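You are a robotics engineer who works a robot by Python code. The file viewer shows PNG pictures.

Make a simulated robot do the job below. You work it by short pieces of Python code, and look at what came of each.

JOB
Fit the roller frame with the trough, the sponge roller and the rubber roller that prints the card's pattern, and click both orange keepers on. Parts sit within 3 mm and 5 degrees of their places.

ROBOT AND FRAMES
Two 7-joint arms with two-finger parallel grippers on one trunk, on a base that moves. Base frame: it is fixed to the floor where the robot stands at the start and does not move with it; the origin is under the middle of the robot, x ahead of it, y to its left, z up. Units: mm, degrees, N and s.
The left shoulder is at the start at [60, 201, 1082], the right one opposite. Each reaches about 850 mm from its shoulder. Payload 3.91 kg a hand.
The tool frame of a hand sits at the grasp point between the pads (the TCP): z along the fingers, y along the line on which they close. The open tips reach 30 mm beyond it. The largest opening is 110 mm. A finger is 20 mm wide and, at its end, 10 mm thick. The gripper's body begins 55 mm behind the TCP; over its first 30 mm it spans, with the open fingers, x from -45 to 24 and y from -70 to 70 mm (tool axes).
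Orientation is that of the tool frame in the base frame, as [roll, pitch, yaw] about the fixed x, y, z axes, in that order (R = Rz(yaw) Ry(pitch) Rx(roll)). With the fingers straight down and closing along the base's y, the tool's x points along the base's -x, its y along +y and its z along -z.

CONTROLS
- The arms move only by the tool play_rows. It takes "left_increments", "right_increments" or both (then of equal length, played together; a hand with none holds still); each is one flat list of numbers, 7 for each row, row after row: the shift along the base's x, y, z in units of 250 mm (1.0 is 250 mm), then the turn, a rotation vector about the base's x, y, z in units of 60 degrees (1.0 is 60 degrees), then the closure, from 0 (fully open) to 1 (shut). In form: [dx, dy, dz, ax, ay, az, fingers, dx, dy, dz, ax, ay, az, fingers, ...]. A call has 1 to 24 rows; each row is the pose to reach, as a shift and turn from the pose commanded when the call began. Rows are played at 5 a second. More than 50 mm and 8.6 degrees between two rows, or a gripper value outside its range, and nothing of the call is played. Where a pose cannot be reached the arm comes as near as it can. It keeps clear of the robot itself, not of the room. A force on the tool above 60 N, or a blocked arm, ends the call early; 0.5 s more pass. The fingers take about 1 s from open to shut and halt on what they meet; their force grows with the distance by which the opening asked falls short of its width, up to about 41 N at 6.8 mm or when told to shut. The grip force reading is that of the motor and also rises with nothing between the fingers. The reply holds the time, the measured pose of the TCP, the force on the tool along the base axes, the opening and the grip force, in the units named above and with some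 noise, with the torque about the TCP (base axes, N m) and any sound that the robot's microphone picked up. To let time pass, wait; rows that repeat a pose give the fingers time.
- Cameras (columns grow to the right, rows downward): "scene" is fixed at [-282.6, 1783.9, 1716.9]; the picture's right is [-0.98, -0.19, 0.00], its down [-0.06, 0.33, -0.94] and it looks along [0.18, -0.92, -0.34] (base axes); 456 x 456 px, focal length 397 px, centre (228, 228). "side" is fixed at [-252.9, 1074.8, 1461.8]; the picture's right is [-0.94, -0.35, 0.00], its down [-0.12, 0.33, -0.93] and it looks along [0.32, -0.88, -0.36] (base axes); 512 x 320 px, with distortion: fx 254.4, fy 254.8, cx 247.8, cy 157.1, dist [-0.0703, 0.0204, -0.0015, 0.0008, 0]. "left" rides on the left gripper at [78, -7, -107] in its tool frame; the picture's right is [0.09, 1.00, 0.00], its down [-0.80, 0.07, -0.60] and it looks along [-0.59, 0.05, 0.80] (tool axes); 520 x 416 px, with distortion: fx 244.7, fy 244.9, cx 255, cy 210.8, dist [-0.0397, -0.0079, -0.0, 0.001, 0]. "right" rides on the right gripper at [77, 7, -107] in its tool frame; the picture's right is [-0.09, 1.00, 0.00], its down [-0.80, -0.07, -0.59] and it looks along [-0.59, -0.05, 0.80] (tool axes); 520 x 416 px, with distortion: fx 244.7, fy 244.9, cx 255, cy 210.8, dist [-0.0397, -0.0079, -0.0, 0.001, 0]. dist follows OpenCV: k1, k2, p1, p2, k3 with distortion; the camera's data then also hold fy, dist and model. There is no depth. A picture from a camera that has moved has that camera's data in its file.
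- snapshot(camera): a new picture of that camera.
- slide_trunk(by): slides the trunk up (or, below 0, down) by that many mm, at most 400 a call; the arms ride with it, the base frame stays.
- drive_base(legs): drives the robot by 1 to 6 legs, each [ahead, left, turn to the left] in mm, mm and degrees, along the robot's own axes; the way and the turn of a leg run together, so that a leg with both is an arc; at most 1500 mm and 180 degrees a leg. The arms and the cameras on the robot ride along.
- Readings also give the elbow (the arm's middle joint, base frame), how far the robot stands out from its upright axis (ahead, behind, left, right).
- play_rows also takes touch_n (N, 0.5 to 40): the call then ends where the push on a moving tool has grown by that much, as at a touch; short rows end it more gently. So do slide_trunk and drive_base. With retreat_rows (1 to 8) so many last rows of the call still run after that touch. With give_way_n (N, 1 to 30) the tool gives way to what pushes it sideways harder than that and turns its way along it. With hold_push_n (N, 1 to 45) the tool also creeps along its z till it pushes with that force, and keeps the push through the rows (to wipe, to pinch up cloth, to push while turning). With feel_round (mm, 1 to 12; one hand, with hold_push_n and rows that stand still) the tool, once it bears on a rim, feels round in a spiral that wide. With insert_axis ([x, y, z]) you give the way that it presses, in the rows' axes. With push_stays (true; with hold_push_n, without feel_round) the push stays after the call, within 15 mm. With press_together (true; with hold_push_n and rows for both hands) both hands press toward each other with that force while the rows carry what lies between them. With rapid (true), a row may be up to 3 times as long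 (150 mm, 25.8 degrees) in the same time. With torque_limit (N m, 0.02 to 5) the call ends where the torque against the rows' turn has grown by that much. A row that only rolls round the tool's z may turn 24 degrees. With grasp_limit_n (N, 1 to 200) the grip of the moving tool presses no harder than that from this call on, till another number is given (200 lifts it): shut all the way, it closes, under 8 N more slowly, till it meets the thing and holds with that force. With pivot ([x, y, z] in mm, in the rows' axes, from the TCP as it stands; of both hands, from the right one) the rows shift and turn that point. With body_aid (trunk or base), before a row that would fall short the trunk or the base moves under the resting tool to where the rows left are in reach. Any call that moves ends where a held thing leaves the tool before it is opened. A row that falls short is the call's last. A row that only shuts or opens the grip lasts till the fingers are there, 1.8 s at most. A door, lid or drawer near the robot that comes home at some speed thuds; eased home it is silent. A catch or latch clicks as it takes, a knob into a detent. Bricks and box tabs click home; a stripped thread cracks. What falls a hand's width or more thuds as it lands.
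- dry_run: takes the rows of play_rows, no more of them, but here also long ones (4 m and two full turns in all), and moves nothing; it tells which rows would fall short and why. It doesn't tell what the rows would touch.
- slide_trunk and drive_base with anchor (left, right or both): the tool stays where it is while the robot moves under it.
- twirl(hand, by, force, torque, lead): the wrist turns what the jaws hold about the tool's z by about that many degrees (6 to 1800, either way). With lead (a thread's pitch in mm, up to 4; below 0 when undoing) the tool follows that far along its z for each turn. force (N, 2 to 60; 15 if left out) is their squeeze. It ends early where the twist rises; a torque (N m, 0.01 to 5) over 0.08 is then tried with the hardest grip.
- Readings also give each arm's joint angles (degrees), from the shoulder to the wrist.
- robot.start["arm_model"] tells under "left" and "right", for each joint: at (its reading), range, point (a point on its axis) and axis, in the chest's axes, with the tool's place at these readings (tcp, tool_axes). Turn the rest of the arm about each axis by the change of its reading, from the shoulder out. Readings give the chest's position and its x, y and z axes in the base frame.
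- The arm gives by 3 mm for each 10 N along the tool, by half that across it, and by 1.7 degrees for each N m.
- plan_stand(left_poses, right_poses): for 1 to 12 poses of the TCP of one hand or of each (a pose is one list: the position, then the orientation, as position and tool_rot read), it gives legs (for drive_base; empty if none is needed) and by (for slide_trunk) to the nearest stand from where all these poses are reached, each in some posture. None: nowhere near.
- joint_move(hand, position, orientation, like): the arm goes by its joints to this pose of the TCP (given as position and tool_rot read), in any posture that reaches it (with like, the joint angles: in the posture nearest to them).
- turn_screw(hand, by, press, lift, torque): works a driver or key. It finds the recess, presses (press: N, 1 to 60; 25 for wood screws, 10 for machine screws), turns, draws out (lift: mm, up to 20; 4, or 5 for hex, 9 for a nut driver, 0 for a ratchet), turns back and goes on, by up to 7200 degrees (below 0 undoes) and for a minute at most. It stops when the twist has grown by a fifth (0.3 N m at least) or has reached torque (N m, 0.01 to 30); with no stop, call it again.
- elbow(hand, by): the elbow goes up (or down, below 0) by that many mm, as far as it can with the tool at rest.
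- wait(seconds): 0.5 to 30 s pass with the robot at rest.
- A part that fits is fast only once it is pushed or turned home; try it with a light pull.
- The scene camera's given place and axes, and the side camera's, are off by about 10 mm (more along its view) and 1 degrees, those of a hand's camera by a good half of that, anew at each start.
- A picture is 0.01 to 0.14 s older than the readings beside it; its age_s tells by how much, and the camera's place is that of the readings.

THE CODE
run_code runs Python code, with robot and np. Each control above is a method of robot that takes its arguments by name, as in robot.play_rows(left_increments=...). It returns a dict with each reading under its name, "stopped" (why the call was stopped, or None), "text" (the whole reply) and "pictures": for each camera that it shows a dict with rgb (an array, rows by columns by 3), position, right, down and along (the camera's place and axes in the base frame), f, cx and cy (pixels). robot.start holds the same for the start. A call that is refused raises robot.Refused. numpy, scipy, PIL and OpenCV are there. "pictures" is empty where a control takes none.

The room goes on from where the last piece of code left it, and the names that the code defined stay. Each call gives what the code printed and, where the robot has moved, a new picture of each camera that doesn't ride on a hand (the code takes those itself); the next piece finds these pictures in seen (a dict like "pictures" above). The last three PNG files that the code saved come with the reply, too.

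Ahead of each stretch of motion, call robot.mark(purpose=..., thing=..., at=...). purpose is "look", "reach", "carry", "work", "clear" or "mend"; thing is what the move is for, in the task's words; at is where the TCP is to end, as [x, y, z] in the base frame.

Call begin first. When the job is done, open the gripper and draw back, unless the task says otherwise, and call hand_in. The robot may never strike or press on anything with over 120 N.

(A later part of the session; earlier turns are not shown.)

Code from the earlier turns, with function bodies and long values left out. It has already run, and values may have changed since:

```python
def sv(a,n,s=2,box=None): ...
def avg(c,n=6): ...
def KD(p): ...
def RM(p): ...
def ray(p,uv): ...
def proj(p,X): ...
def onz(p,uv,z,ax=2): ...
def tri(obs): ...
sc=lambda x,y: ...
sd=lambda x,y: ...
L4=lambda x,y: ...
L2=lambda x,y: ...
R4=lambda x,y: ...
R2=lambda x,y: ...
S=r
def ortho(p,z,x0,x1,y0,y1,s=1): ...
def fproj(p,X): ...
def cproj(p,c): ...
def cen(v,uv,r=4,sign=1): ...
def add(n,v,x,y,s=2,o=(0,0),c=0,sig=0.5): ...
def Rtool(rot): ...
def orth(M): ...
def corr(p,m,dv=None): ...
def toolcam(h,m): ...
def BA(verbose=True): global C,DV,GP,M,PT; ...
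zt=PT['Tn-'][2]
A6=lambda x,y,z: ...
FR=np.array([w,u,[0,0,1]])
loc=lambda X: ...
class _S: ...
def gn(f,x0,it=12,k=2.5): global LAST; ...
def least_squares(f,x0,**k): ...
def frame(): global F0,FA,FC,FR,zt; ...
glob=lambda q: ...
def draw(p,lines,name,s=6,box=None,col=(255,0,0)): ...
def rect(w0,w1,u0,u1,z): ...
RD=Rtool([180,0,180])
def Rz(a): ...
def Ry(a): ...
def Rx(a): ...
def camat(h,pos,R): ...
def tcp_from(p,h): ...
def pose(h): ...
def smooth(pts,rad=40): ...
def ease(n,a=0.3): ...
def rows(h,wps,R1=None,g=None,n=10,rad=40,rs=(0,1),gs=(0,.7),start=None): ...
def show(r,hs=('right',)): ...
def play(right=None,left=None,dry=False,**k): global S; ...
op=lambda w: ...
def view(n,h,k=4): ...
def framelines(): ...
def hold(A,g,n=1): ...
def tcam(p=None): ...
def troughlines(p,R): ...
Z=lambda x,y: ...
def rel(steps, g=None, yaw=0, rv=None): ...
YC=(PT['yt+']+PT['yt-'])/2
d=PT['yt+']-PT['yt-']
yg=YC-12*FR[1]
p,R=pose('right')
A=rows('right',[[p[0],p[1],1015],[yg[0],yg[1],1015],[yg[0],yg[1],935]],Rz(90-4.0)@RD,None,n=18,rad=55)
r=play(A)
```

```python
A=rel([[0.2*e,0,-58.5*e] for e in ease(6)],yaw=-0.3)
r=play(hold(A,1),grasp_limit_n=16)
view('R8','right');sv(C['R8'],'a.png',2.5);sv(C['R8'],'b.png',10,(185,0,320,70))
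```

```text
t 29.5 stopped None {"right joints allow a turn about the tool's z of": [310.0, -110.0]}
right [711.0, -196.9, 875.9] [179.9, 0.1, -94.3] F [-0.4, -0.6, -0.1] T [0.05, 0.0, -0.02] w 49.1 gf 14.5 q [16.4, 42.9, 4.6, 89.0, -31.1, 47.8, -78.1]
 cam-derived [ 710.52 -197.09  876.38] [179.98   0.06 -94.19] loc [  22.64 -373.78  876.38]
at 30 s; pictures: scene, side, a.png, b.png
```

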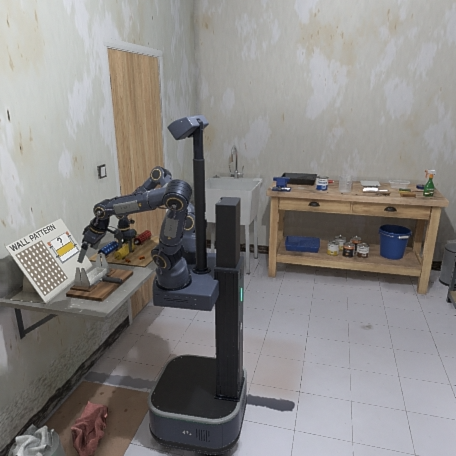

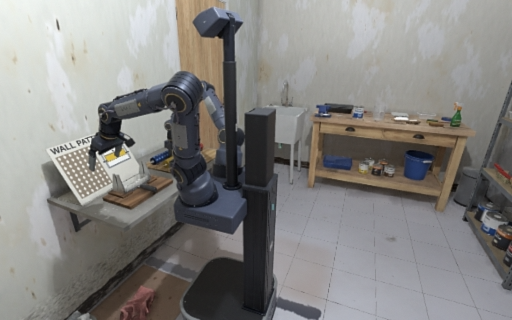

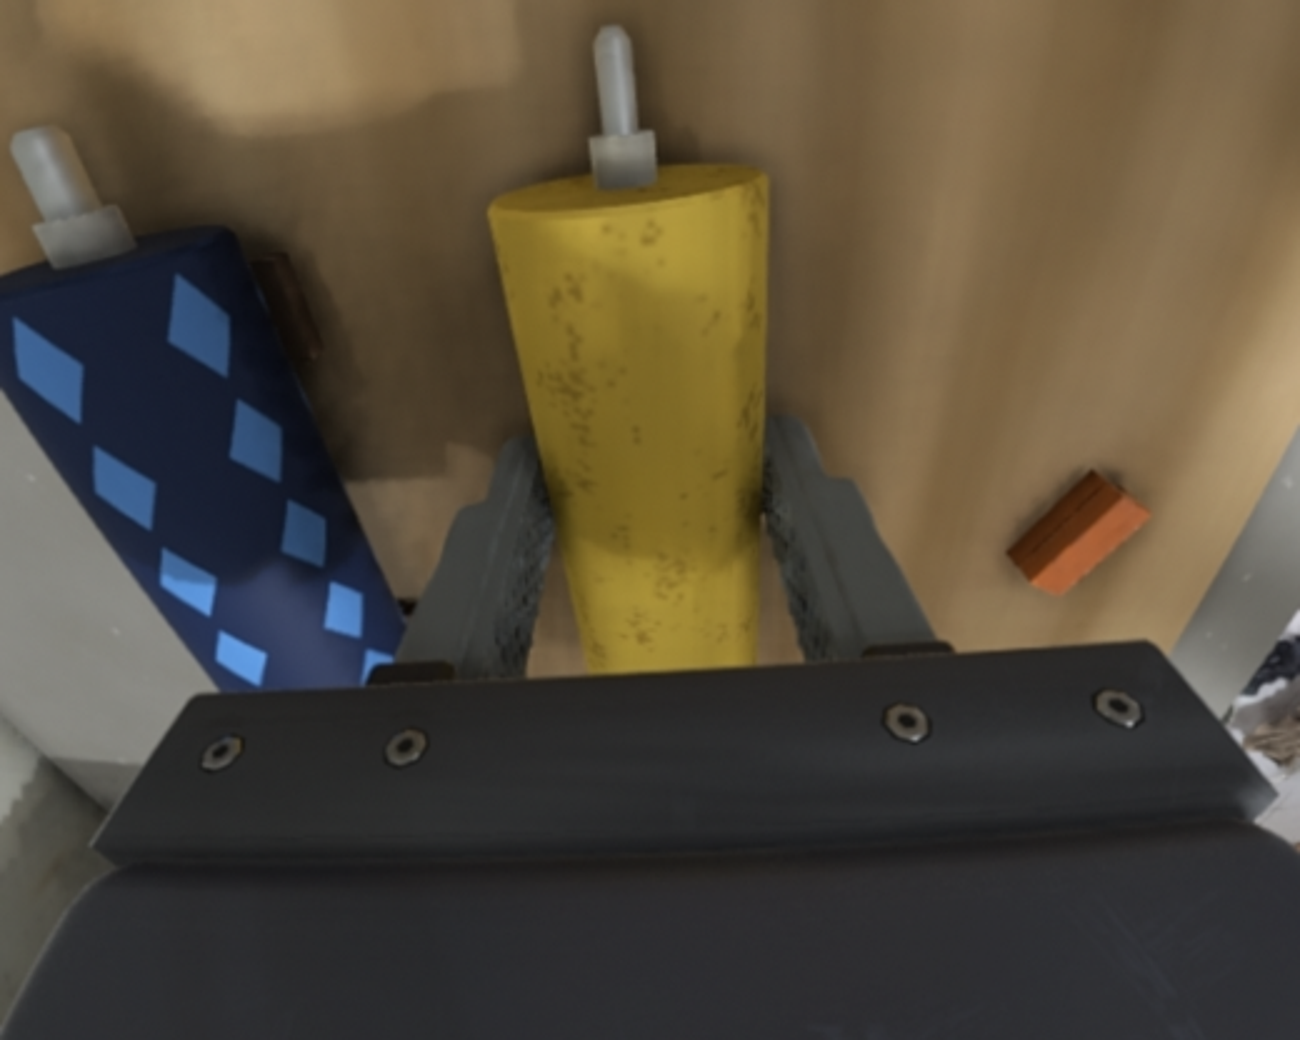

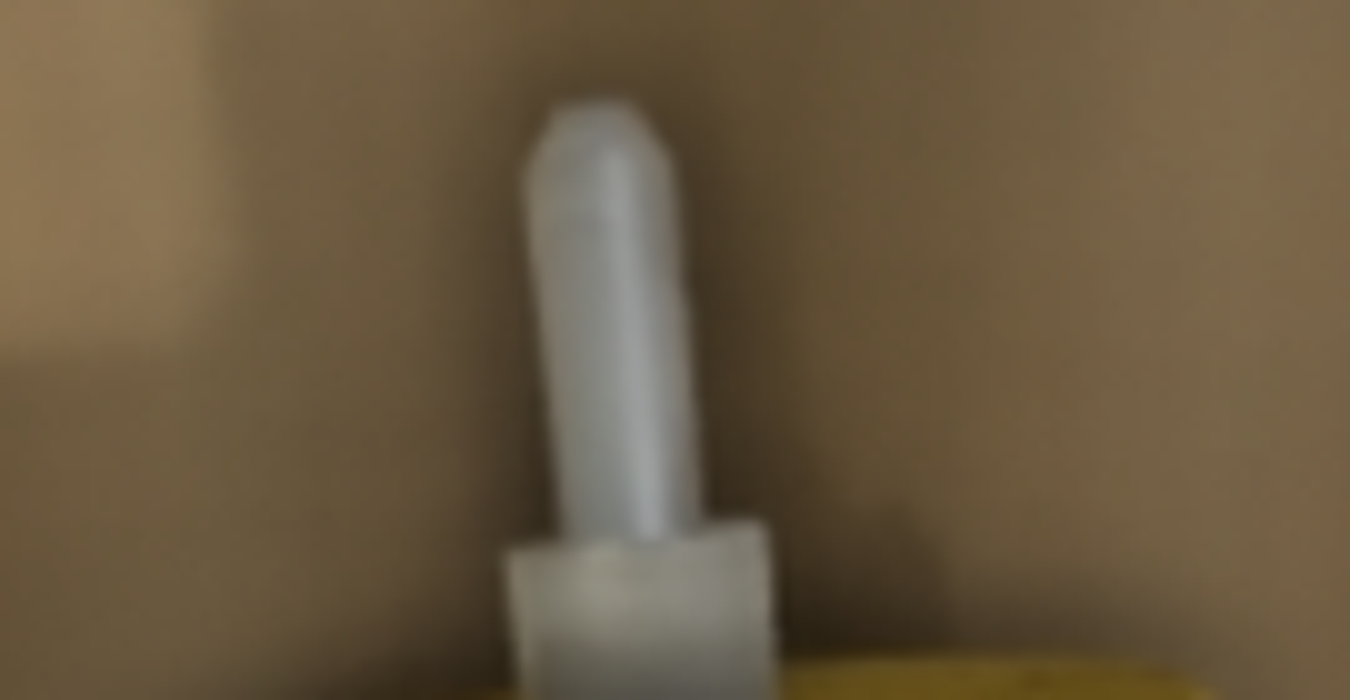

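```python
for q in [(503,552),(767,522),(597,96)]:print(q,onz(tcam(),(185+q[0]/10,q[1]/10),22.3))
t=glob([-0.7,-13.6,980]);p,R=pose('right')
robot.mark(purpose="carry",thing="sponge roller",at=glob([-0.7,-13.6,905]).tolist())
A=rows('right',[[p[0],p[1],1040],[t[0],t[1],1040],t],Rz(90-3.9)@RD,None,n=20,rad=60)
r=play(A)
view('R9','right');view('L9','left')
draw(C['R9'],framelines()[1:],'a.png',2);sv(C['R9'],'b.png',10,(185,0,320,90))
p,R=pose('right')
draw(C['L9'],framelines()[1:]+[p+np.array([[84.4,0,22.3],[-111.6,0,22.3]])@R.T],'c.png',7,(0,60,190,190))
```

```text
(503, 552) [68.79 -6.04 22.3 ]
(767, 522) [68.81  5.3  22.3 ]
(597, 96) [84.2  -0.21 22.3 ]
right max step 39.0 mm 0.0 deg
t 34.4 stopped None {"right joints allow a turn about the tool's z of": [260.0, -150.0]}
right [712.8, 164.7, 980.4] [-179.6, 0.0, -93.8] F [0.5, -0.6, -0.9] T [-0.03, 0.0, 0.01] w 48.7 gf 14.5 q [-24.2, 54.2, 11.7, 73.1, -29.0, 67.2, -39.8]
 cam-derived [712.59 164.52 981.47] [-179.72    0.03  -93.76] loc [  0.01 -12.88 981.47]
at 34 s; pictures: scene, side, a.png, b.png, c.png
```

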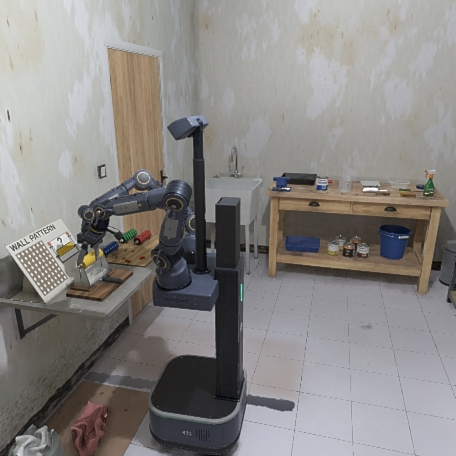

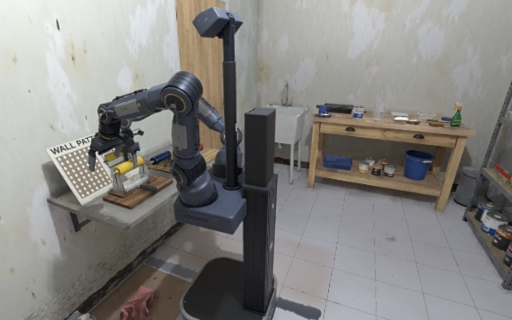

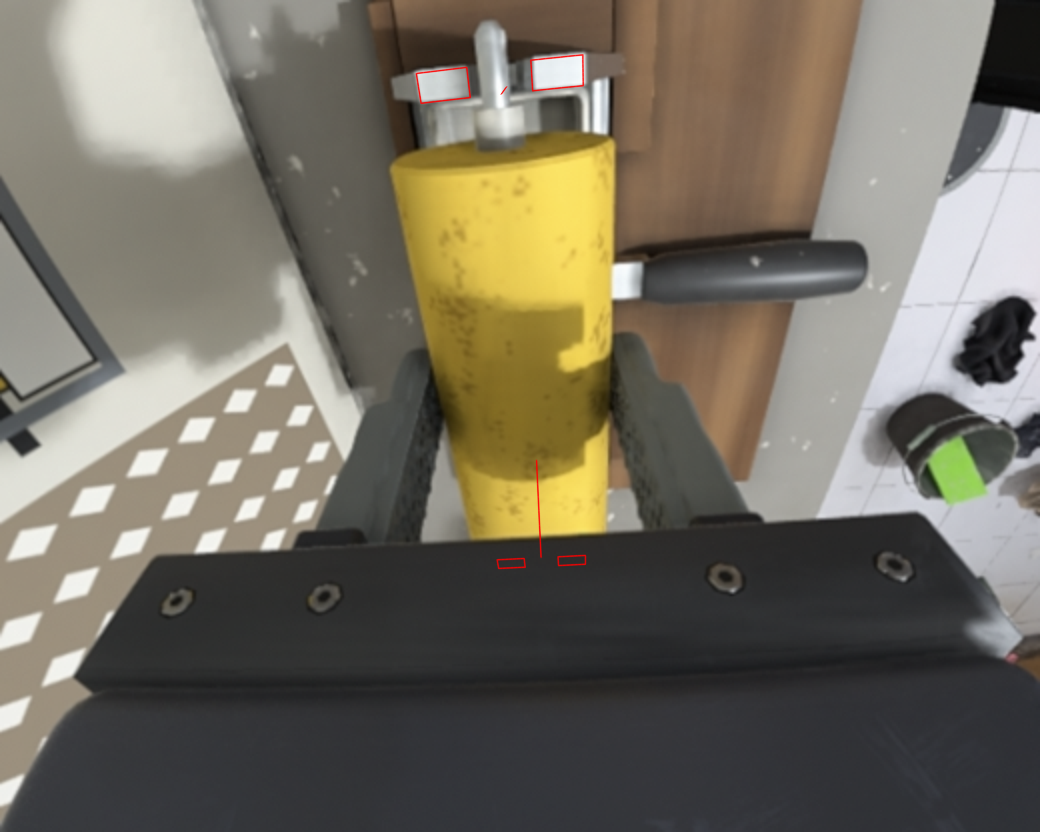

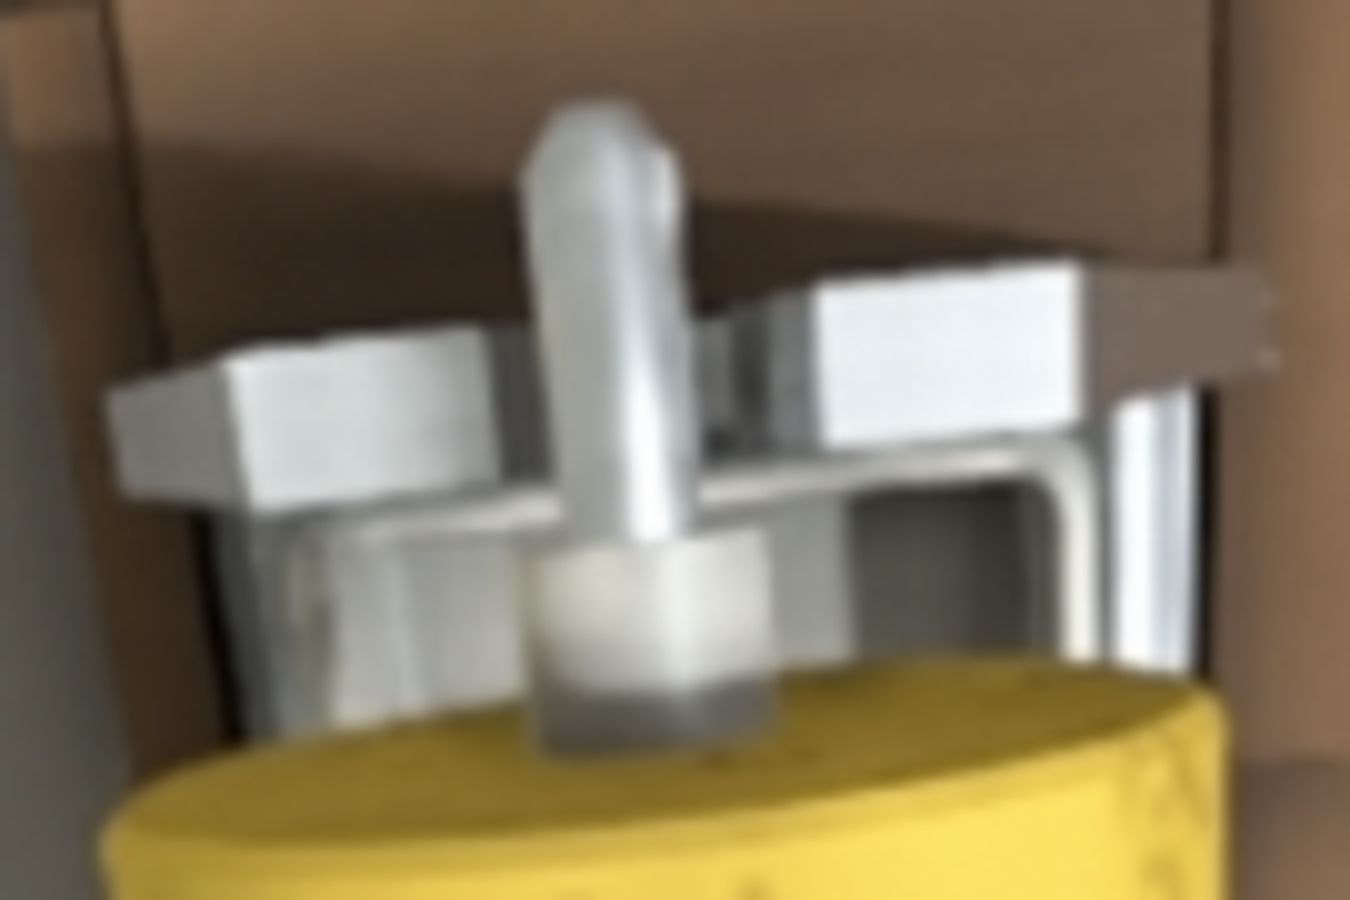

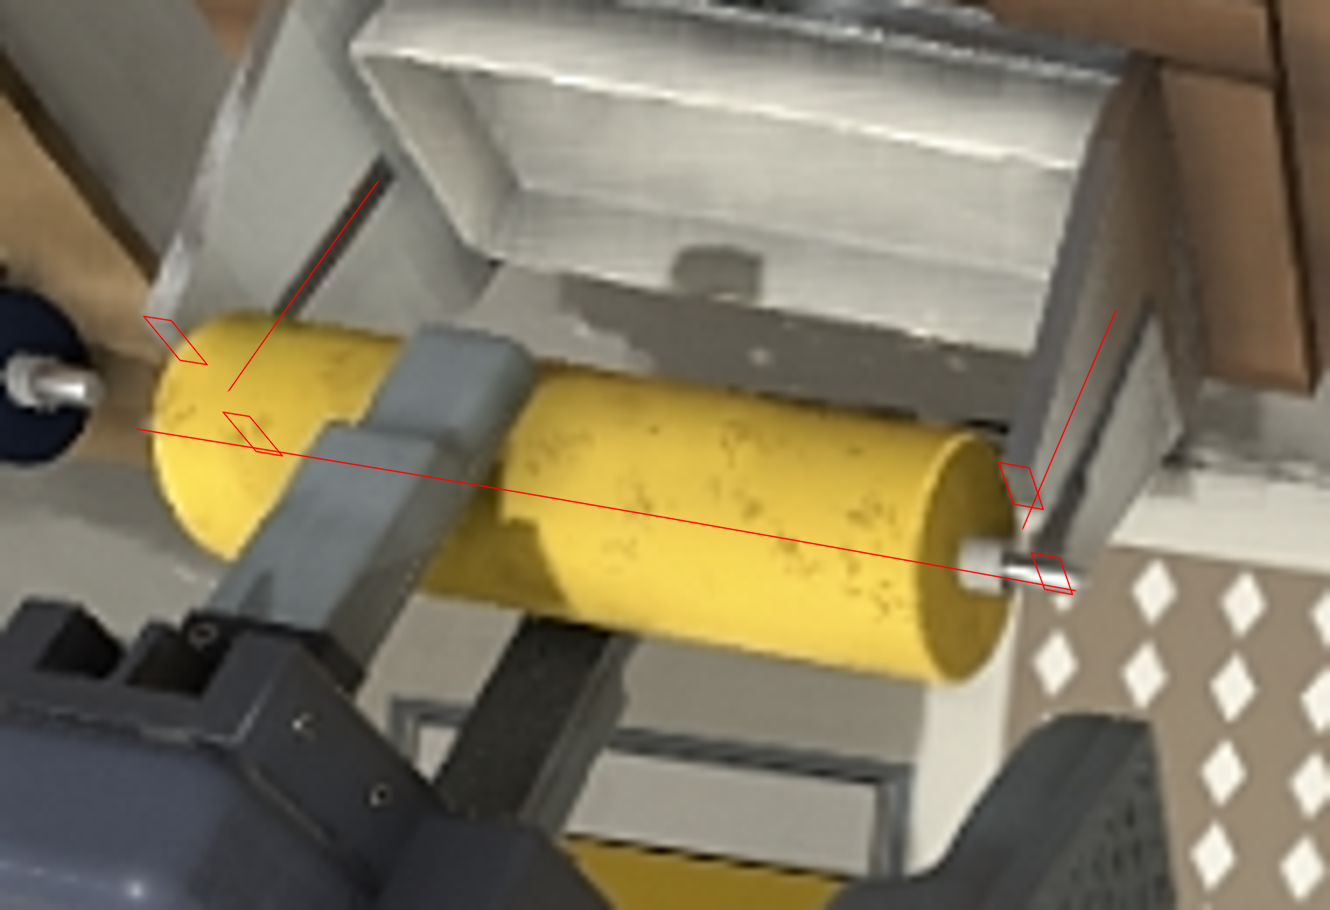

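```python
Z=lambda x,y:(185+x/10,y/10)
Q=np.array([onz(tcam(),Z(*q),980.9-zt) for q in [(222,356),(484,325),(501,482),(249,514),(811,287),(1077,262),(1083,422),(822,448)]]);print(Q,Q.mean(0))
for q,z in [((765,297),930),((729,315),925),((1100,470),871),((287,545),871),((900,450),871)]:print(onz(tcam(),Z(*q),980.9-z))
def edges(p,rowsv,fn):
    im=p['rgb'].astype(float);s=fn(im);out=[]
    for v in rowsv:
        a=s[v,180:330];th=(a.max()+np.percentile(a,15))/2;i=np.where(a>th)[0];l,r=i[0],i[-1]
        out.append(((180+l+.5-(a[l]-th)/(a[l]-a[l-1]),v+.5),(180+r+.5+(a[r]-th)/(a[r]-a[r+1]),v+.5)))
    return out
for a,b in edges(C['R9'],[95,110,130,160,245,255,263],lambda im:(im[...,1]-im[...,2])/(im[...,1]+20)):
    a=onz(tcam(),a,22.3);b=onz(tcam(),b,22.3);print(a,b,(a+b)/2)
```

```text
[[ 77.27 -18.75  34.69]
 [ 77.2   -6.69  34.69]
 [ 71.    -6.76  34.69]
 [ 70.93 -18.71  34.69]
 [ 77.21   8.13  34.69]
 [ 77.09  20.03  34.69]
 [ 70.88  20.21  34.69]
 [ 70.93   8.2   34.69]] [74.07  0.71 34.69]
[77.27  6.29 50.9 ]
[76.73  4.43 55.9 ]
[ 65.51  30.46 109.9 ]
[ 66.43 -28.95 109.9 ]
[ 68.03  16.13 109.9 ]
[ 54.44 -25.79  22.3 ] [49.61 25.25 22.3 ] [52.03 -0.27 22.3 ]
[ 47.64 -25.7   22.3 ] [42.85 25.33 22.3 ] [45.25 -0.18 22.3 ]
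[ 37.93 -26.    22.3 ] [33.12 25.75 22.3 ] [35.53 -0.13 22.3 ]
[ 21.53 -25.72  22.3 ] [16.82 25.7  22.3 ] [19.18 -0.01 22.3 ]
[-42.12 -25.06  22.3 ] [-46.52  25.05  22.3 ] [-44.32  -0.01  22.3 ]
[-52.05 -25.07  22.3 ] [-56.44  25.07  22.3 ] [-54.25   0.    22.3 ]
[-60.5  -25.33  22.3 ] [-64.9   25.13  22.3 ] [-62.7  -0.1  22.3]
at 34 s; pictures: none, as the robot has not moved
```

```python
A=rel([[-0.6,-1.0,-z] for z in np.linspace(4.8,81,17)],yaw=-0.25)
r=play(A,touch_n=4)
view('R10','right');view('L10','left')
sv(C['R10'],'a.png',2.5);sv(C['L10'],'b.png',6,(0,20,200,160))
```

```text
t 38.5 stopped stopped in row 17 (right hand): the force on the tool changed by as much as was asked; the commanded pose now lies on the row's line, as far along as the tool got {"right joints allow a turn about the tool's z of": [260.0, -150.0], 'stopped in row 17 (right hand)': "the force on the tool changed by as much as was asked; the commanded pose now lies on the row's line, as far along as the tool got"}
right [712.3, 163.3, 904.2] [-179.8, -0.1, -94.3] F [0.7, -0.1, 0.8] T [0.0, -0.01, -0.02] w 48.7 gf 14.2 q [-22.6, 60.5, 9.4, 76.2, -31.3, 57.6, -37.8]
 cam-derived [712.32 161.43 903.73] [-179.78   -0.07  -94.25] loc [ -0.05 -15.98 903.73]
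at 38 s; pictures: scene, side, a.png, b.png
```

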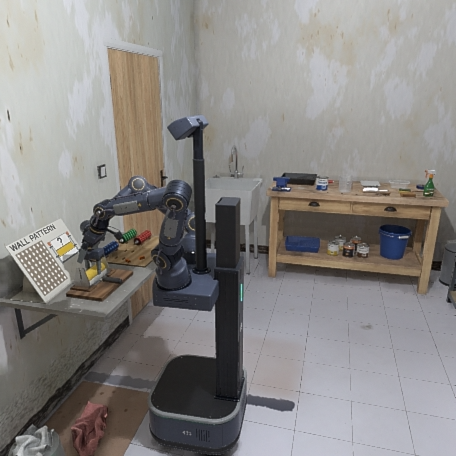

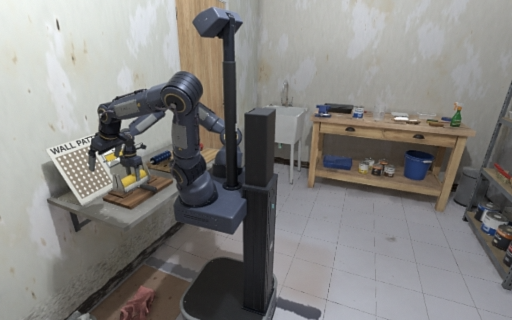

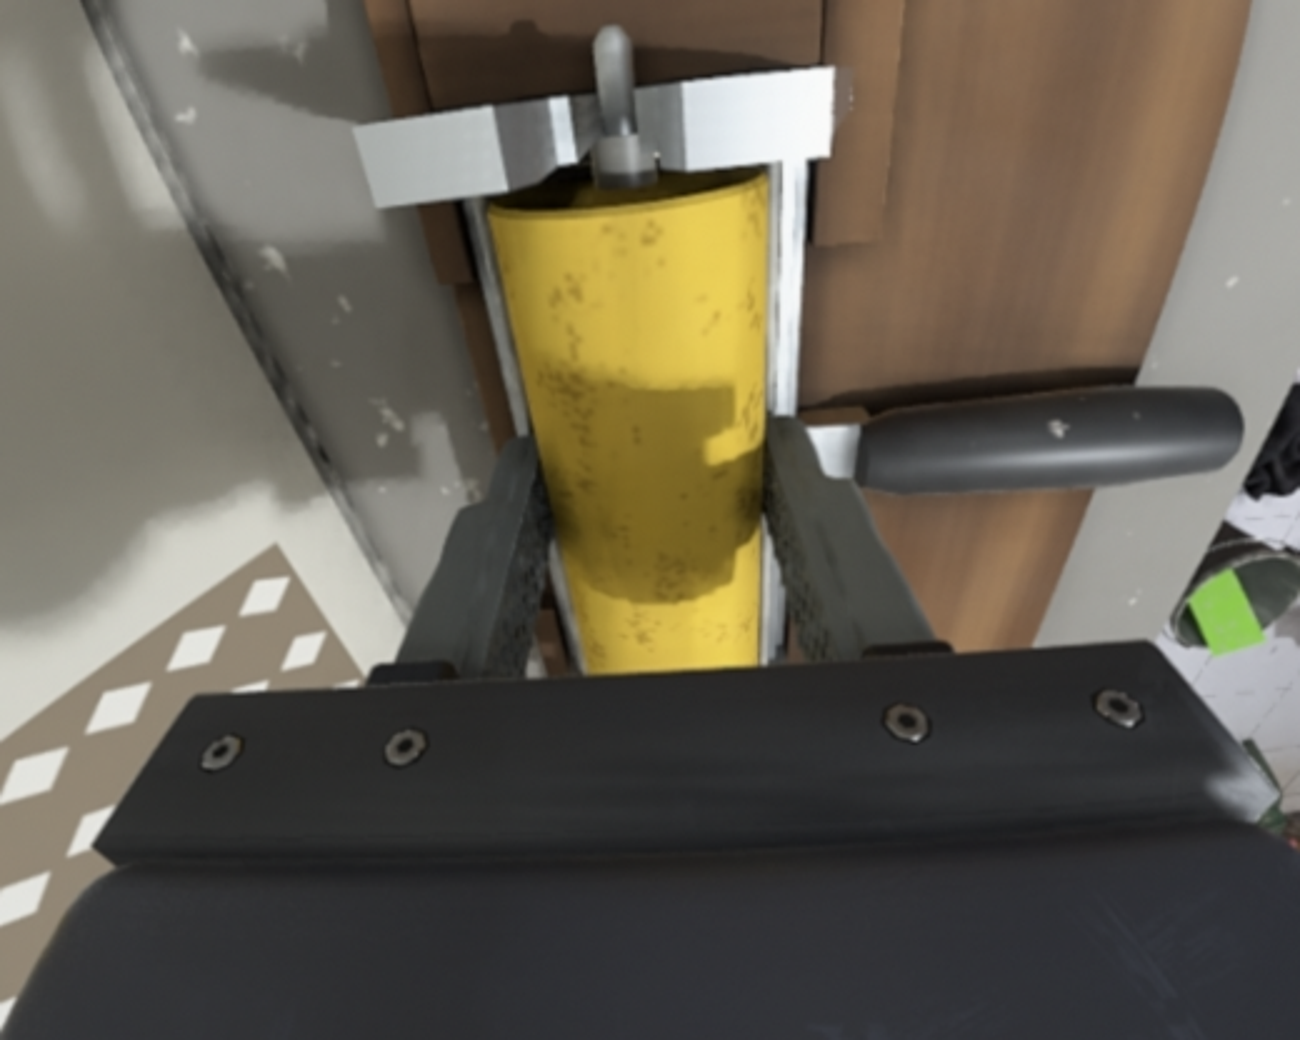

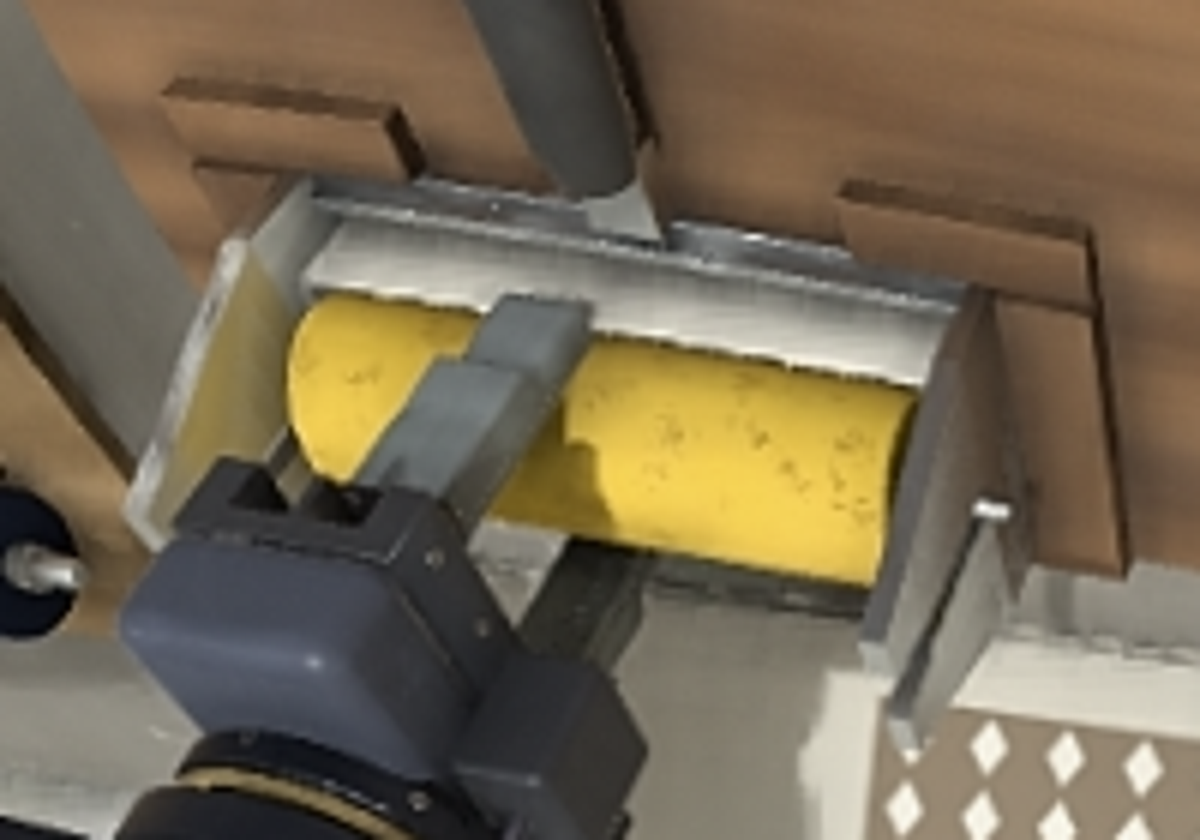

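```python
robot.mark(purpose="clear",thing="sponge roller",at=glob([0,-15,1010]).tolist())
r=play(rel([[0,0,0]],op(74)))
BC=(PT['bt+']+PT['bt-'])/2;bg=BC-12*FR[1]
robot.mark(purpose="reach",thing="rubber roller with the diamond pattern",at=[float(bg[0]),float(bg[1]),872])
def mpose(h='right'):
    p,R=pose(h);p2=np.array(S[h+'_position']);R2=Rtool(S[h+'_tool_rot']);return (p+p2)/2,orth(R+R2)
p,R=mpose()
A=rows('right',[[p[0],p[1],1015],[bg[0],bg[1],1015],[bg[0],bg[1],935]],Rz(90-4.0)@RD,None,n=18,rad=55,start=(p,R))
play(A,dry=True)
r=play(A)
view('R11','right');view('L11','left')
draw(C['R11'],[[PT['bt+'],PT['bt-']]],'a.png',2.5);draw(C['L11'],[glob([[0,-98,881.7],[0,98,881.7]])],'b.png',6,(0,20,200,160))
```

```text
t 39.2 stopped None {'left_mean force': [0.08, 0.03, -0.16], 'right_mean force': [0.14, -0.24, -0.06], "right joints allow a turn about the tool's z of": [260.0, -150.0]}
right [712.2, 163.2, 904.4] [-179.9, -0.1, -94.3] F [0.1, -0.2, 0.2] T [-0.02, 0.0, 0.01] w 73.8 gf 0.0 q [-22.6, 60.6, 9.4, 76.0, -31.2, 57.8, -37.7]
 cam-derived [711.13 163.65 904.72] [-179.78   -0.15  -94.35] loc [ -1.38 -13.85 904.72]
right max step 42.2 mm 0.0 deg
every row is in reach
t 43.9 stopped None {"right joints allow a turn about the tool's z of": [290.0, -100.0]}
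right [813.5, -203.5, 935.0] [-179.9, 0.1, -93.8] F [0.5, 0.5, 0.3] T [-0.01, -0.03, -0.05] w 73.8 gf 0.1 q [13.2, 52.6, 8.0, 58.2, -28.2, 68.6, -84.7]
 cam-derived [ 814.4  -204.44  933.29] [-179.99   -0.01  -93.85] loc [ 126.79 -374.02  933.29]
at 44 s; pictures: scene, side, a.png, b.png
```

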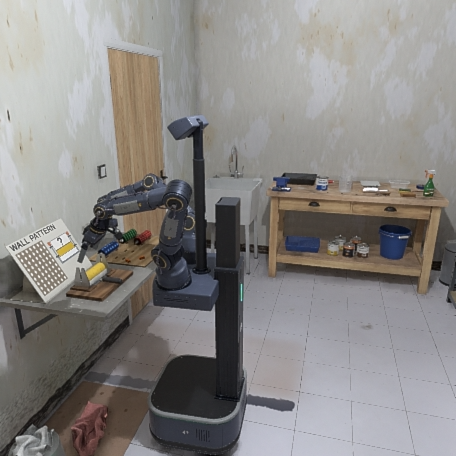

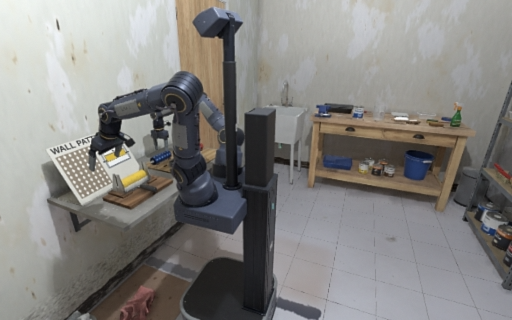

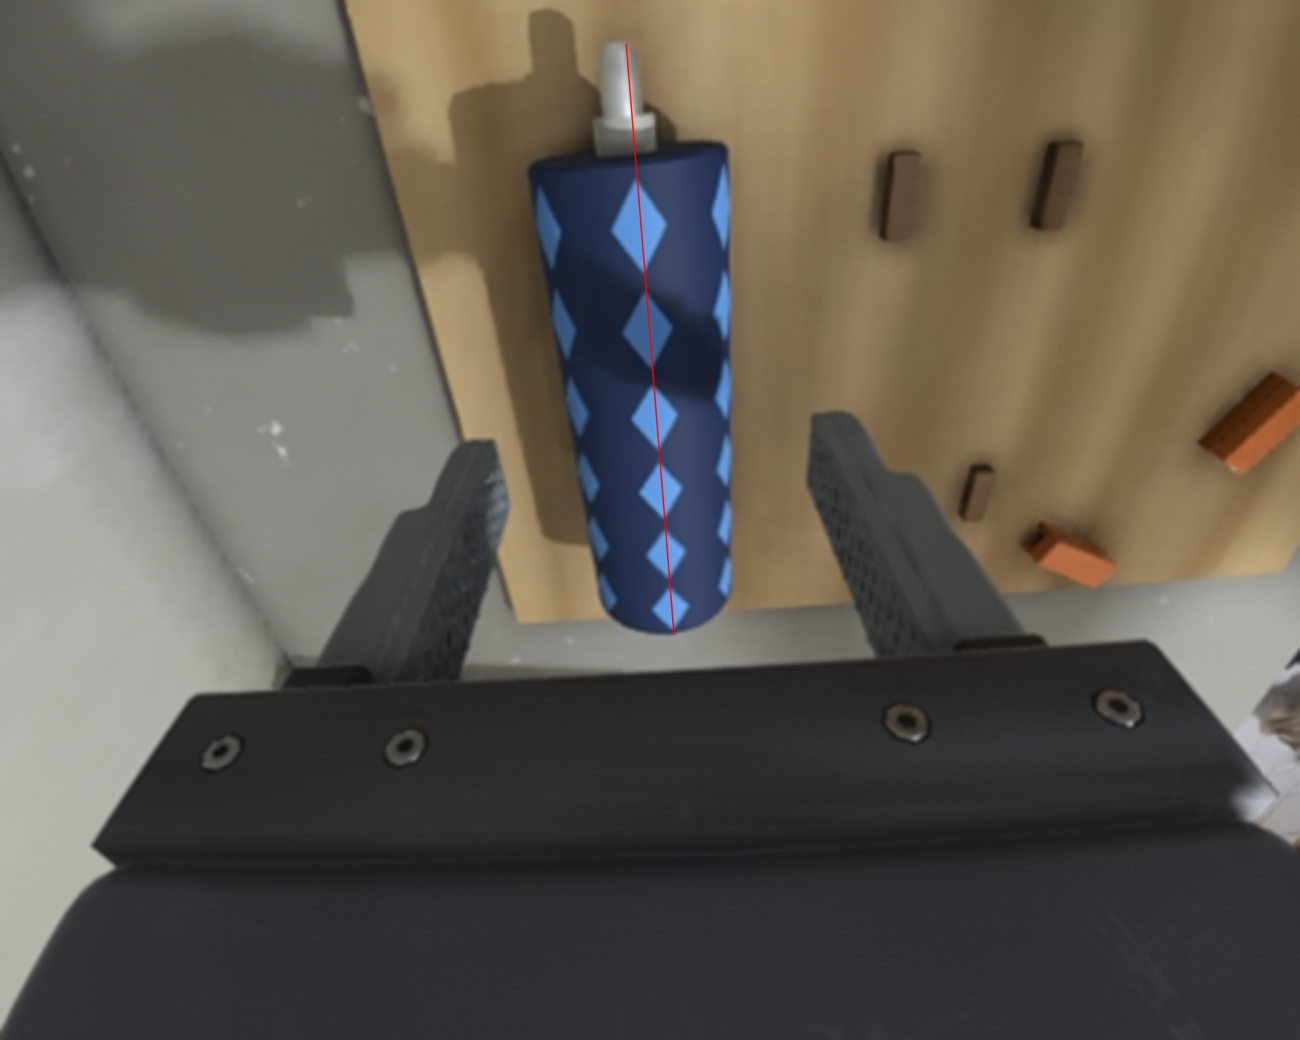

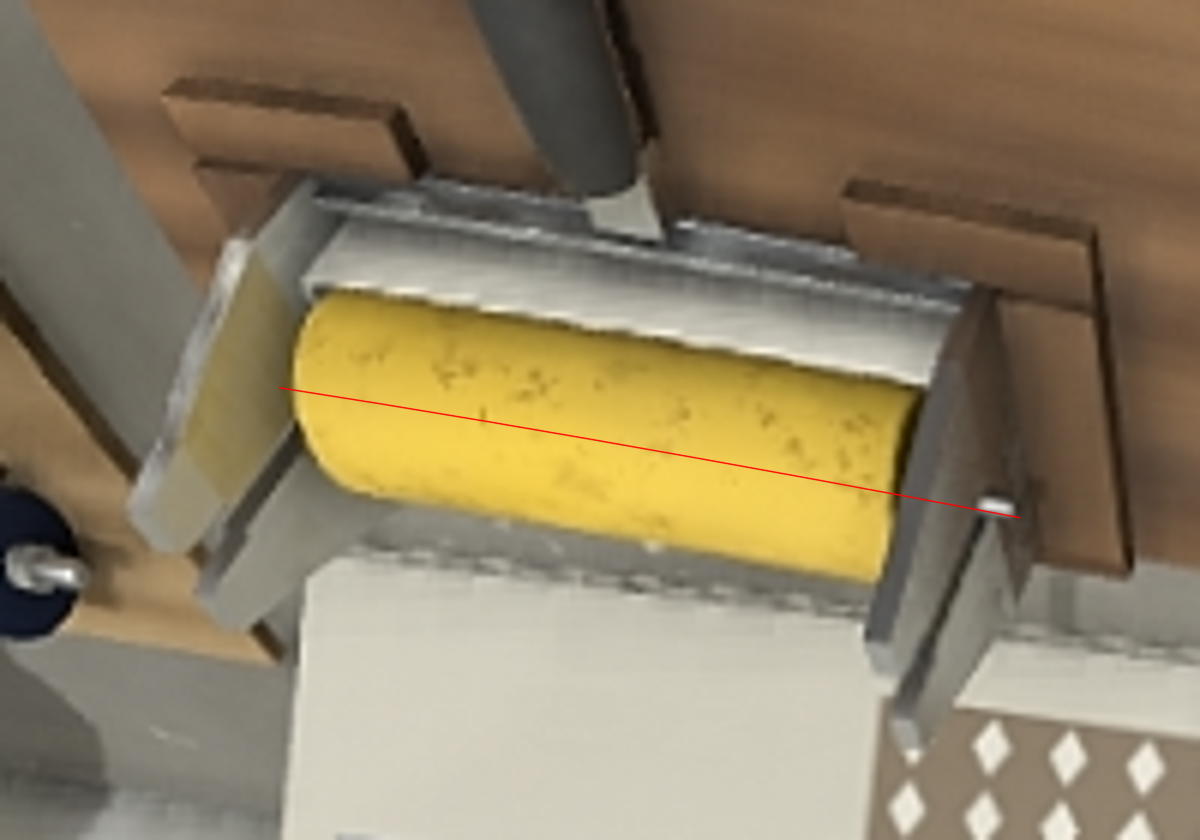

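```python
for q in [(618,44),(593,119),(655,113),(529,172),(727,148),(600,595),(732,588)]:print(q,onz(tcam(),np.array(q)/2.5,80.5))
A=rel([[1.1*e,0,-62*e] for e in ease(6)],yaw=-0.1)
r=play(hold(A,1),grasp_limit_n=30)
view('R12','right');sv(C['R12'],'a.png',2.5);sv(C['R12'],'b.png',10,(185,0,320,90))
```

```text
(618, 44) [84.57 -1.18 80.5 ]
(593, 119) [69.84 -9.06 80.5 ]
(655, 113) [69.63  6.41 80.5 ]
(529, 172) [ 59.77 -27.18  80.5 ]
(727, 148) [60.35 24.04 80.5 ]
(600, 595) [-88.4  -27.84  80.5 ]
(732, 588) [-89.28  24.41  80.5 ]
t 47.1 stopped None {"right joints allow a turn about the tool's z of": [290.0, -100.0]}
right [816.2, -202.7, 870.4] [180.0, 0.0, -93.9] F [0.6, 0.6, 0.4] T [-0.01, 0.0, -0.04] w 50.4 gf 23.9 q [14.8, 58.4, 6.9, 58.4, -29.1, 62.5, -84.2]
 cam-derived [ 816.49 -203.88  872.59] [179.81   0.01 -93.82] loc [ 128.83 -373.32  872.59]
at 47 s; pictures: scene, side, a.png, b.png
```

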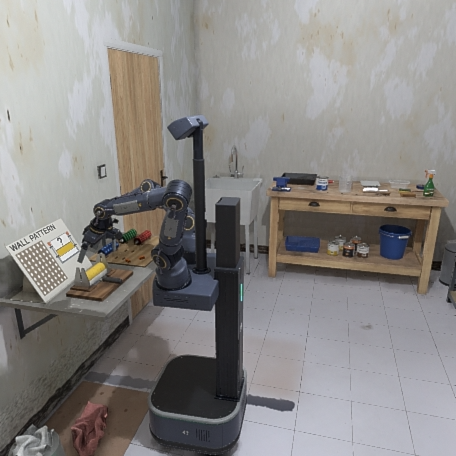

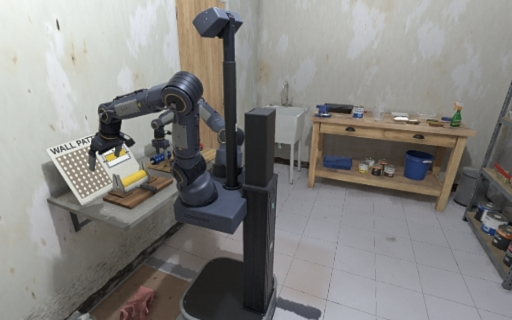

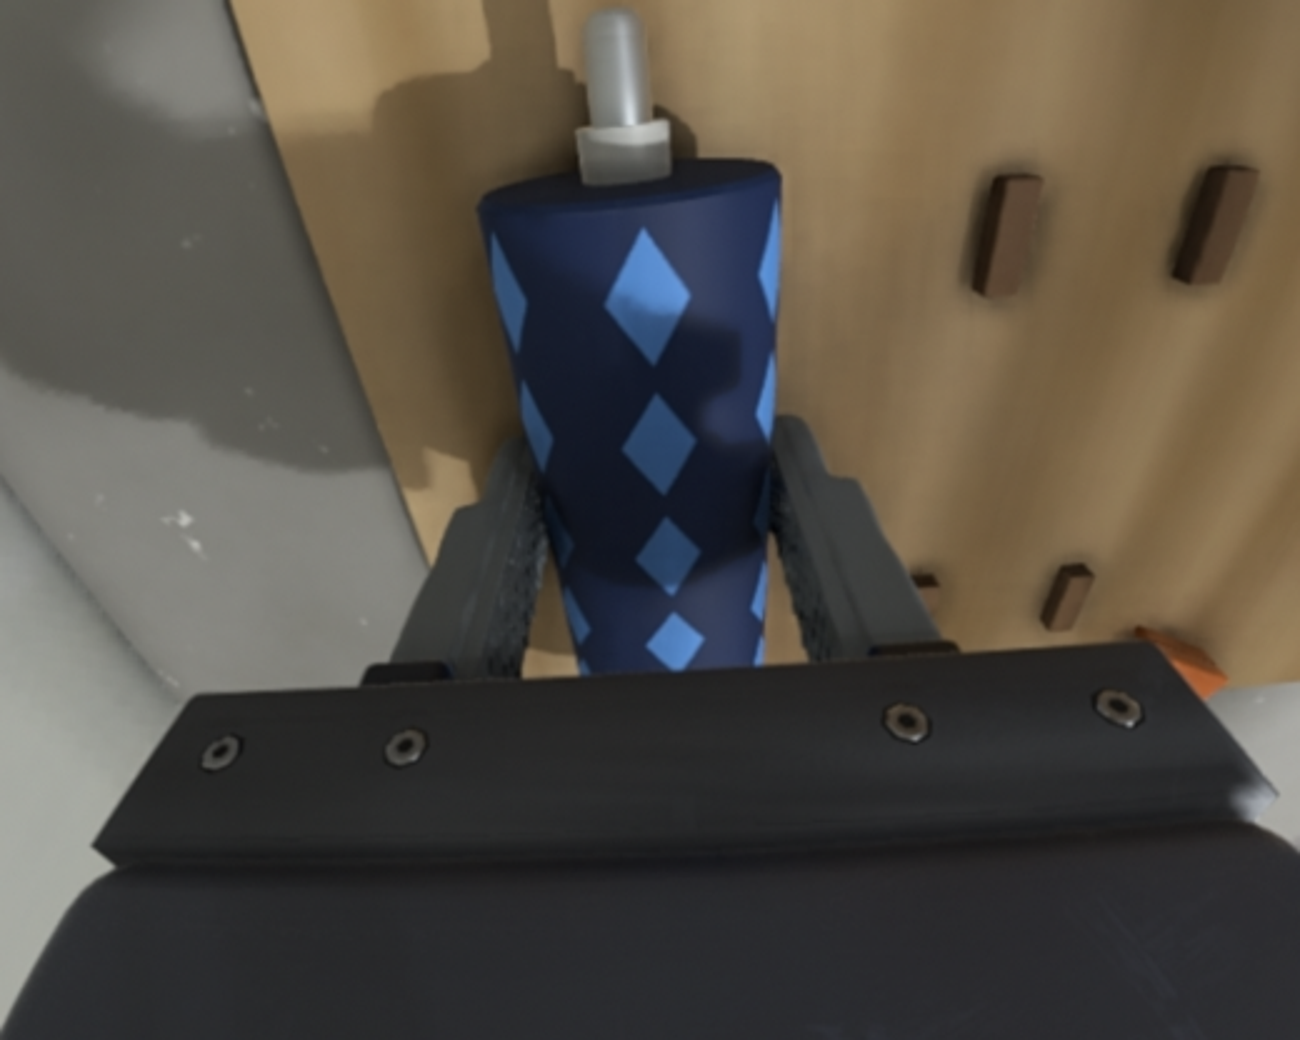

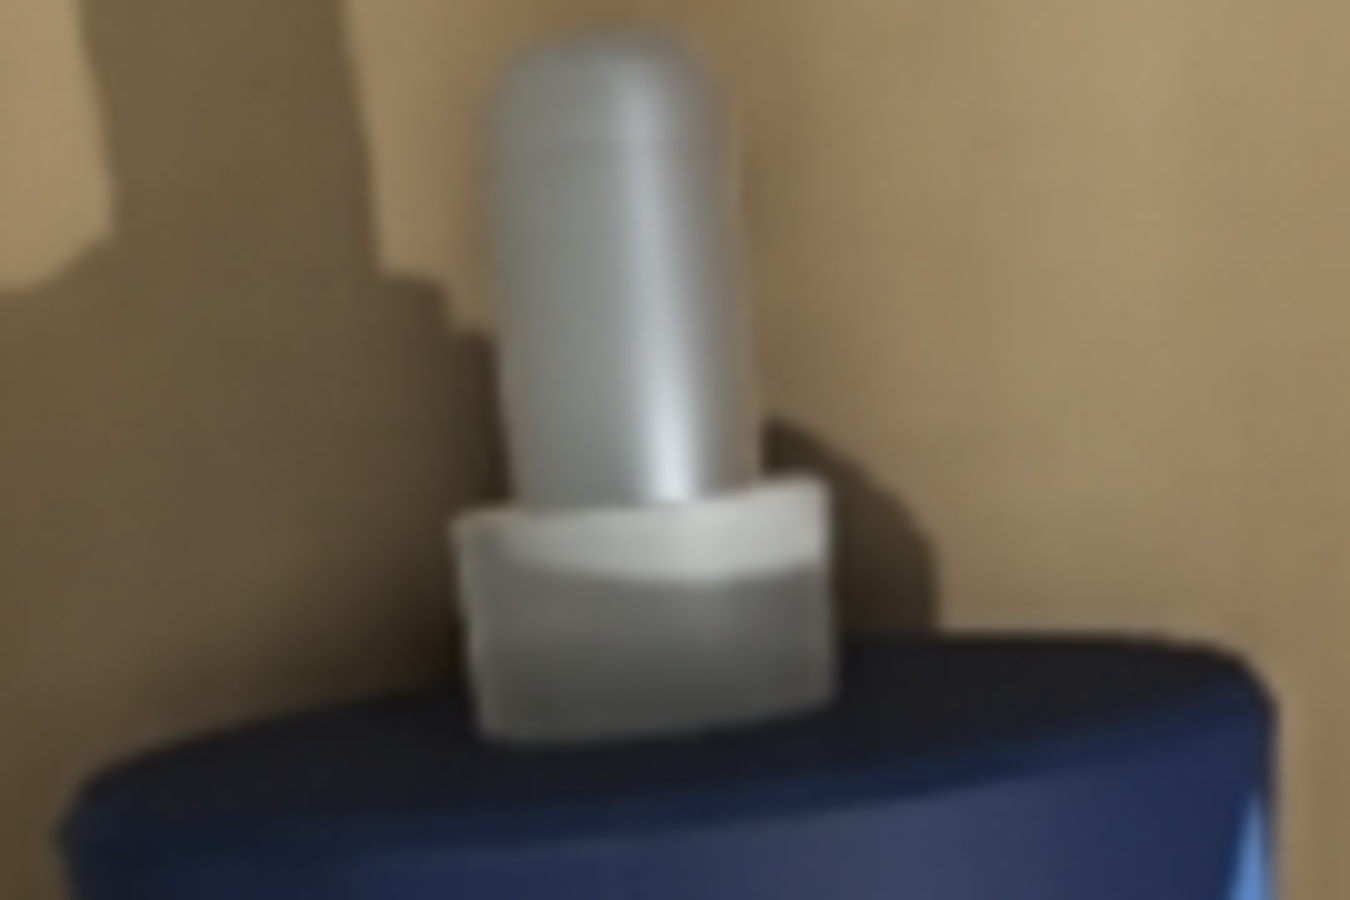

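```python
for q in [(450,521),(827,477),(603,25)]:print(q,onz(tcam(),Z(*q),17.7))
t=glob([-0.8,-13.0,980]);p,R=mpose()
robot.mark(purpose="carry",thing="rubber roller with the diamond pattern",at=glob([-0.8,-13,950]).tolist())
A=rows('right',[[p[0],p[1],1038],[t[0],t[1],1038],t],Rz(90-3.9)@RD,None,n=20,rad=60,start=(p,R))
r=play(A)
view('R13','right');view('L13','left')
draw(C['R13'],framelines()[1:],'a.png',2);sv(C['R13'],'b.png',10,(185,0,320,90))
p,R=pose('right')
draw(C['L13'],framelines()[1:]+[p+np.array([[85.4,0,17.7],[-110.6,0,17.7]])@R.T],'c.png',7,(0,60,190,190))
```

```text
(450, 521) [70.34 -7.67 17.7 ]
(827, 477) [70.41  7.8  17.7 ]
(603, 25) [86.03  0.42 17.7 ]
right max step 40.6 mm 0.0 deg
t 52.2 stopped None {"right joints allow a turn about the tool's z of": [260.0, -150.0]}
right [709.9, 165.6, 981.1] [-179.9, 0.3, -93.8] F [0.9, 0.0, -1.3] T [-0.02, 0.02, -0.02] w 50.4 gf 24.3 q [-24.1, 53.9, 11.9, 73.6, -28.9, 67.0, -39.5]
 cam-derived [710.36 165.21 982.69] [-179.92    0.35  -93.91] loc [ -2.27 -12.34 982.69]
at 52 s; pictures: scene, side, a.png, b.png, c.png
```

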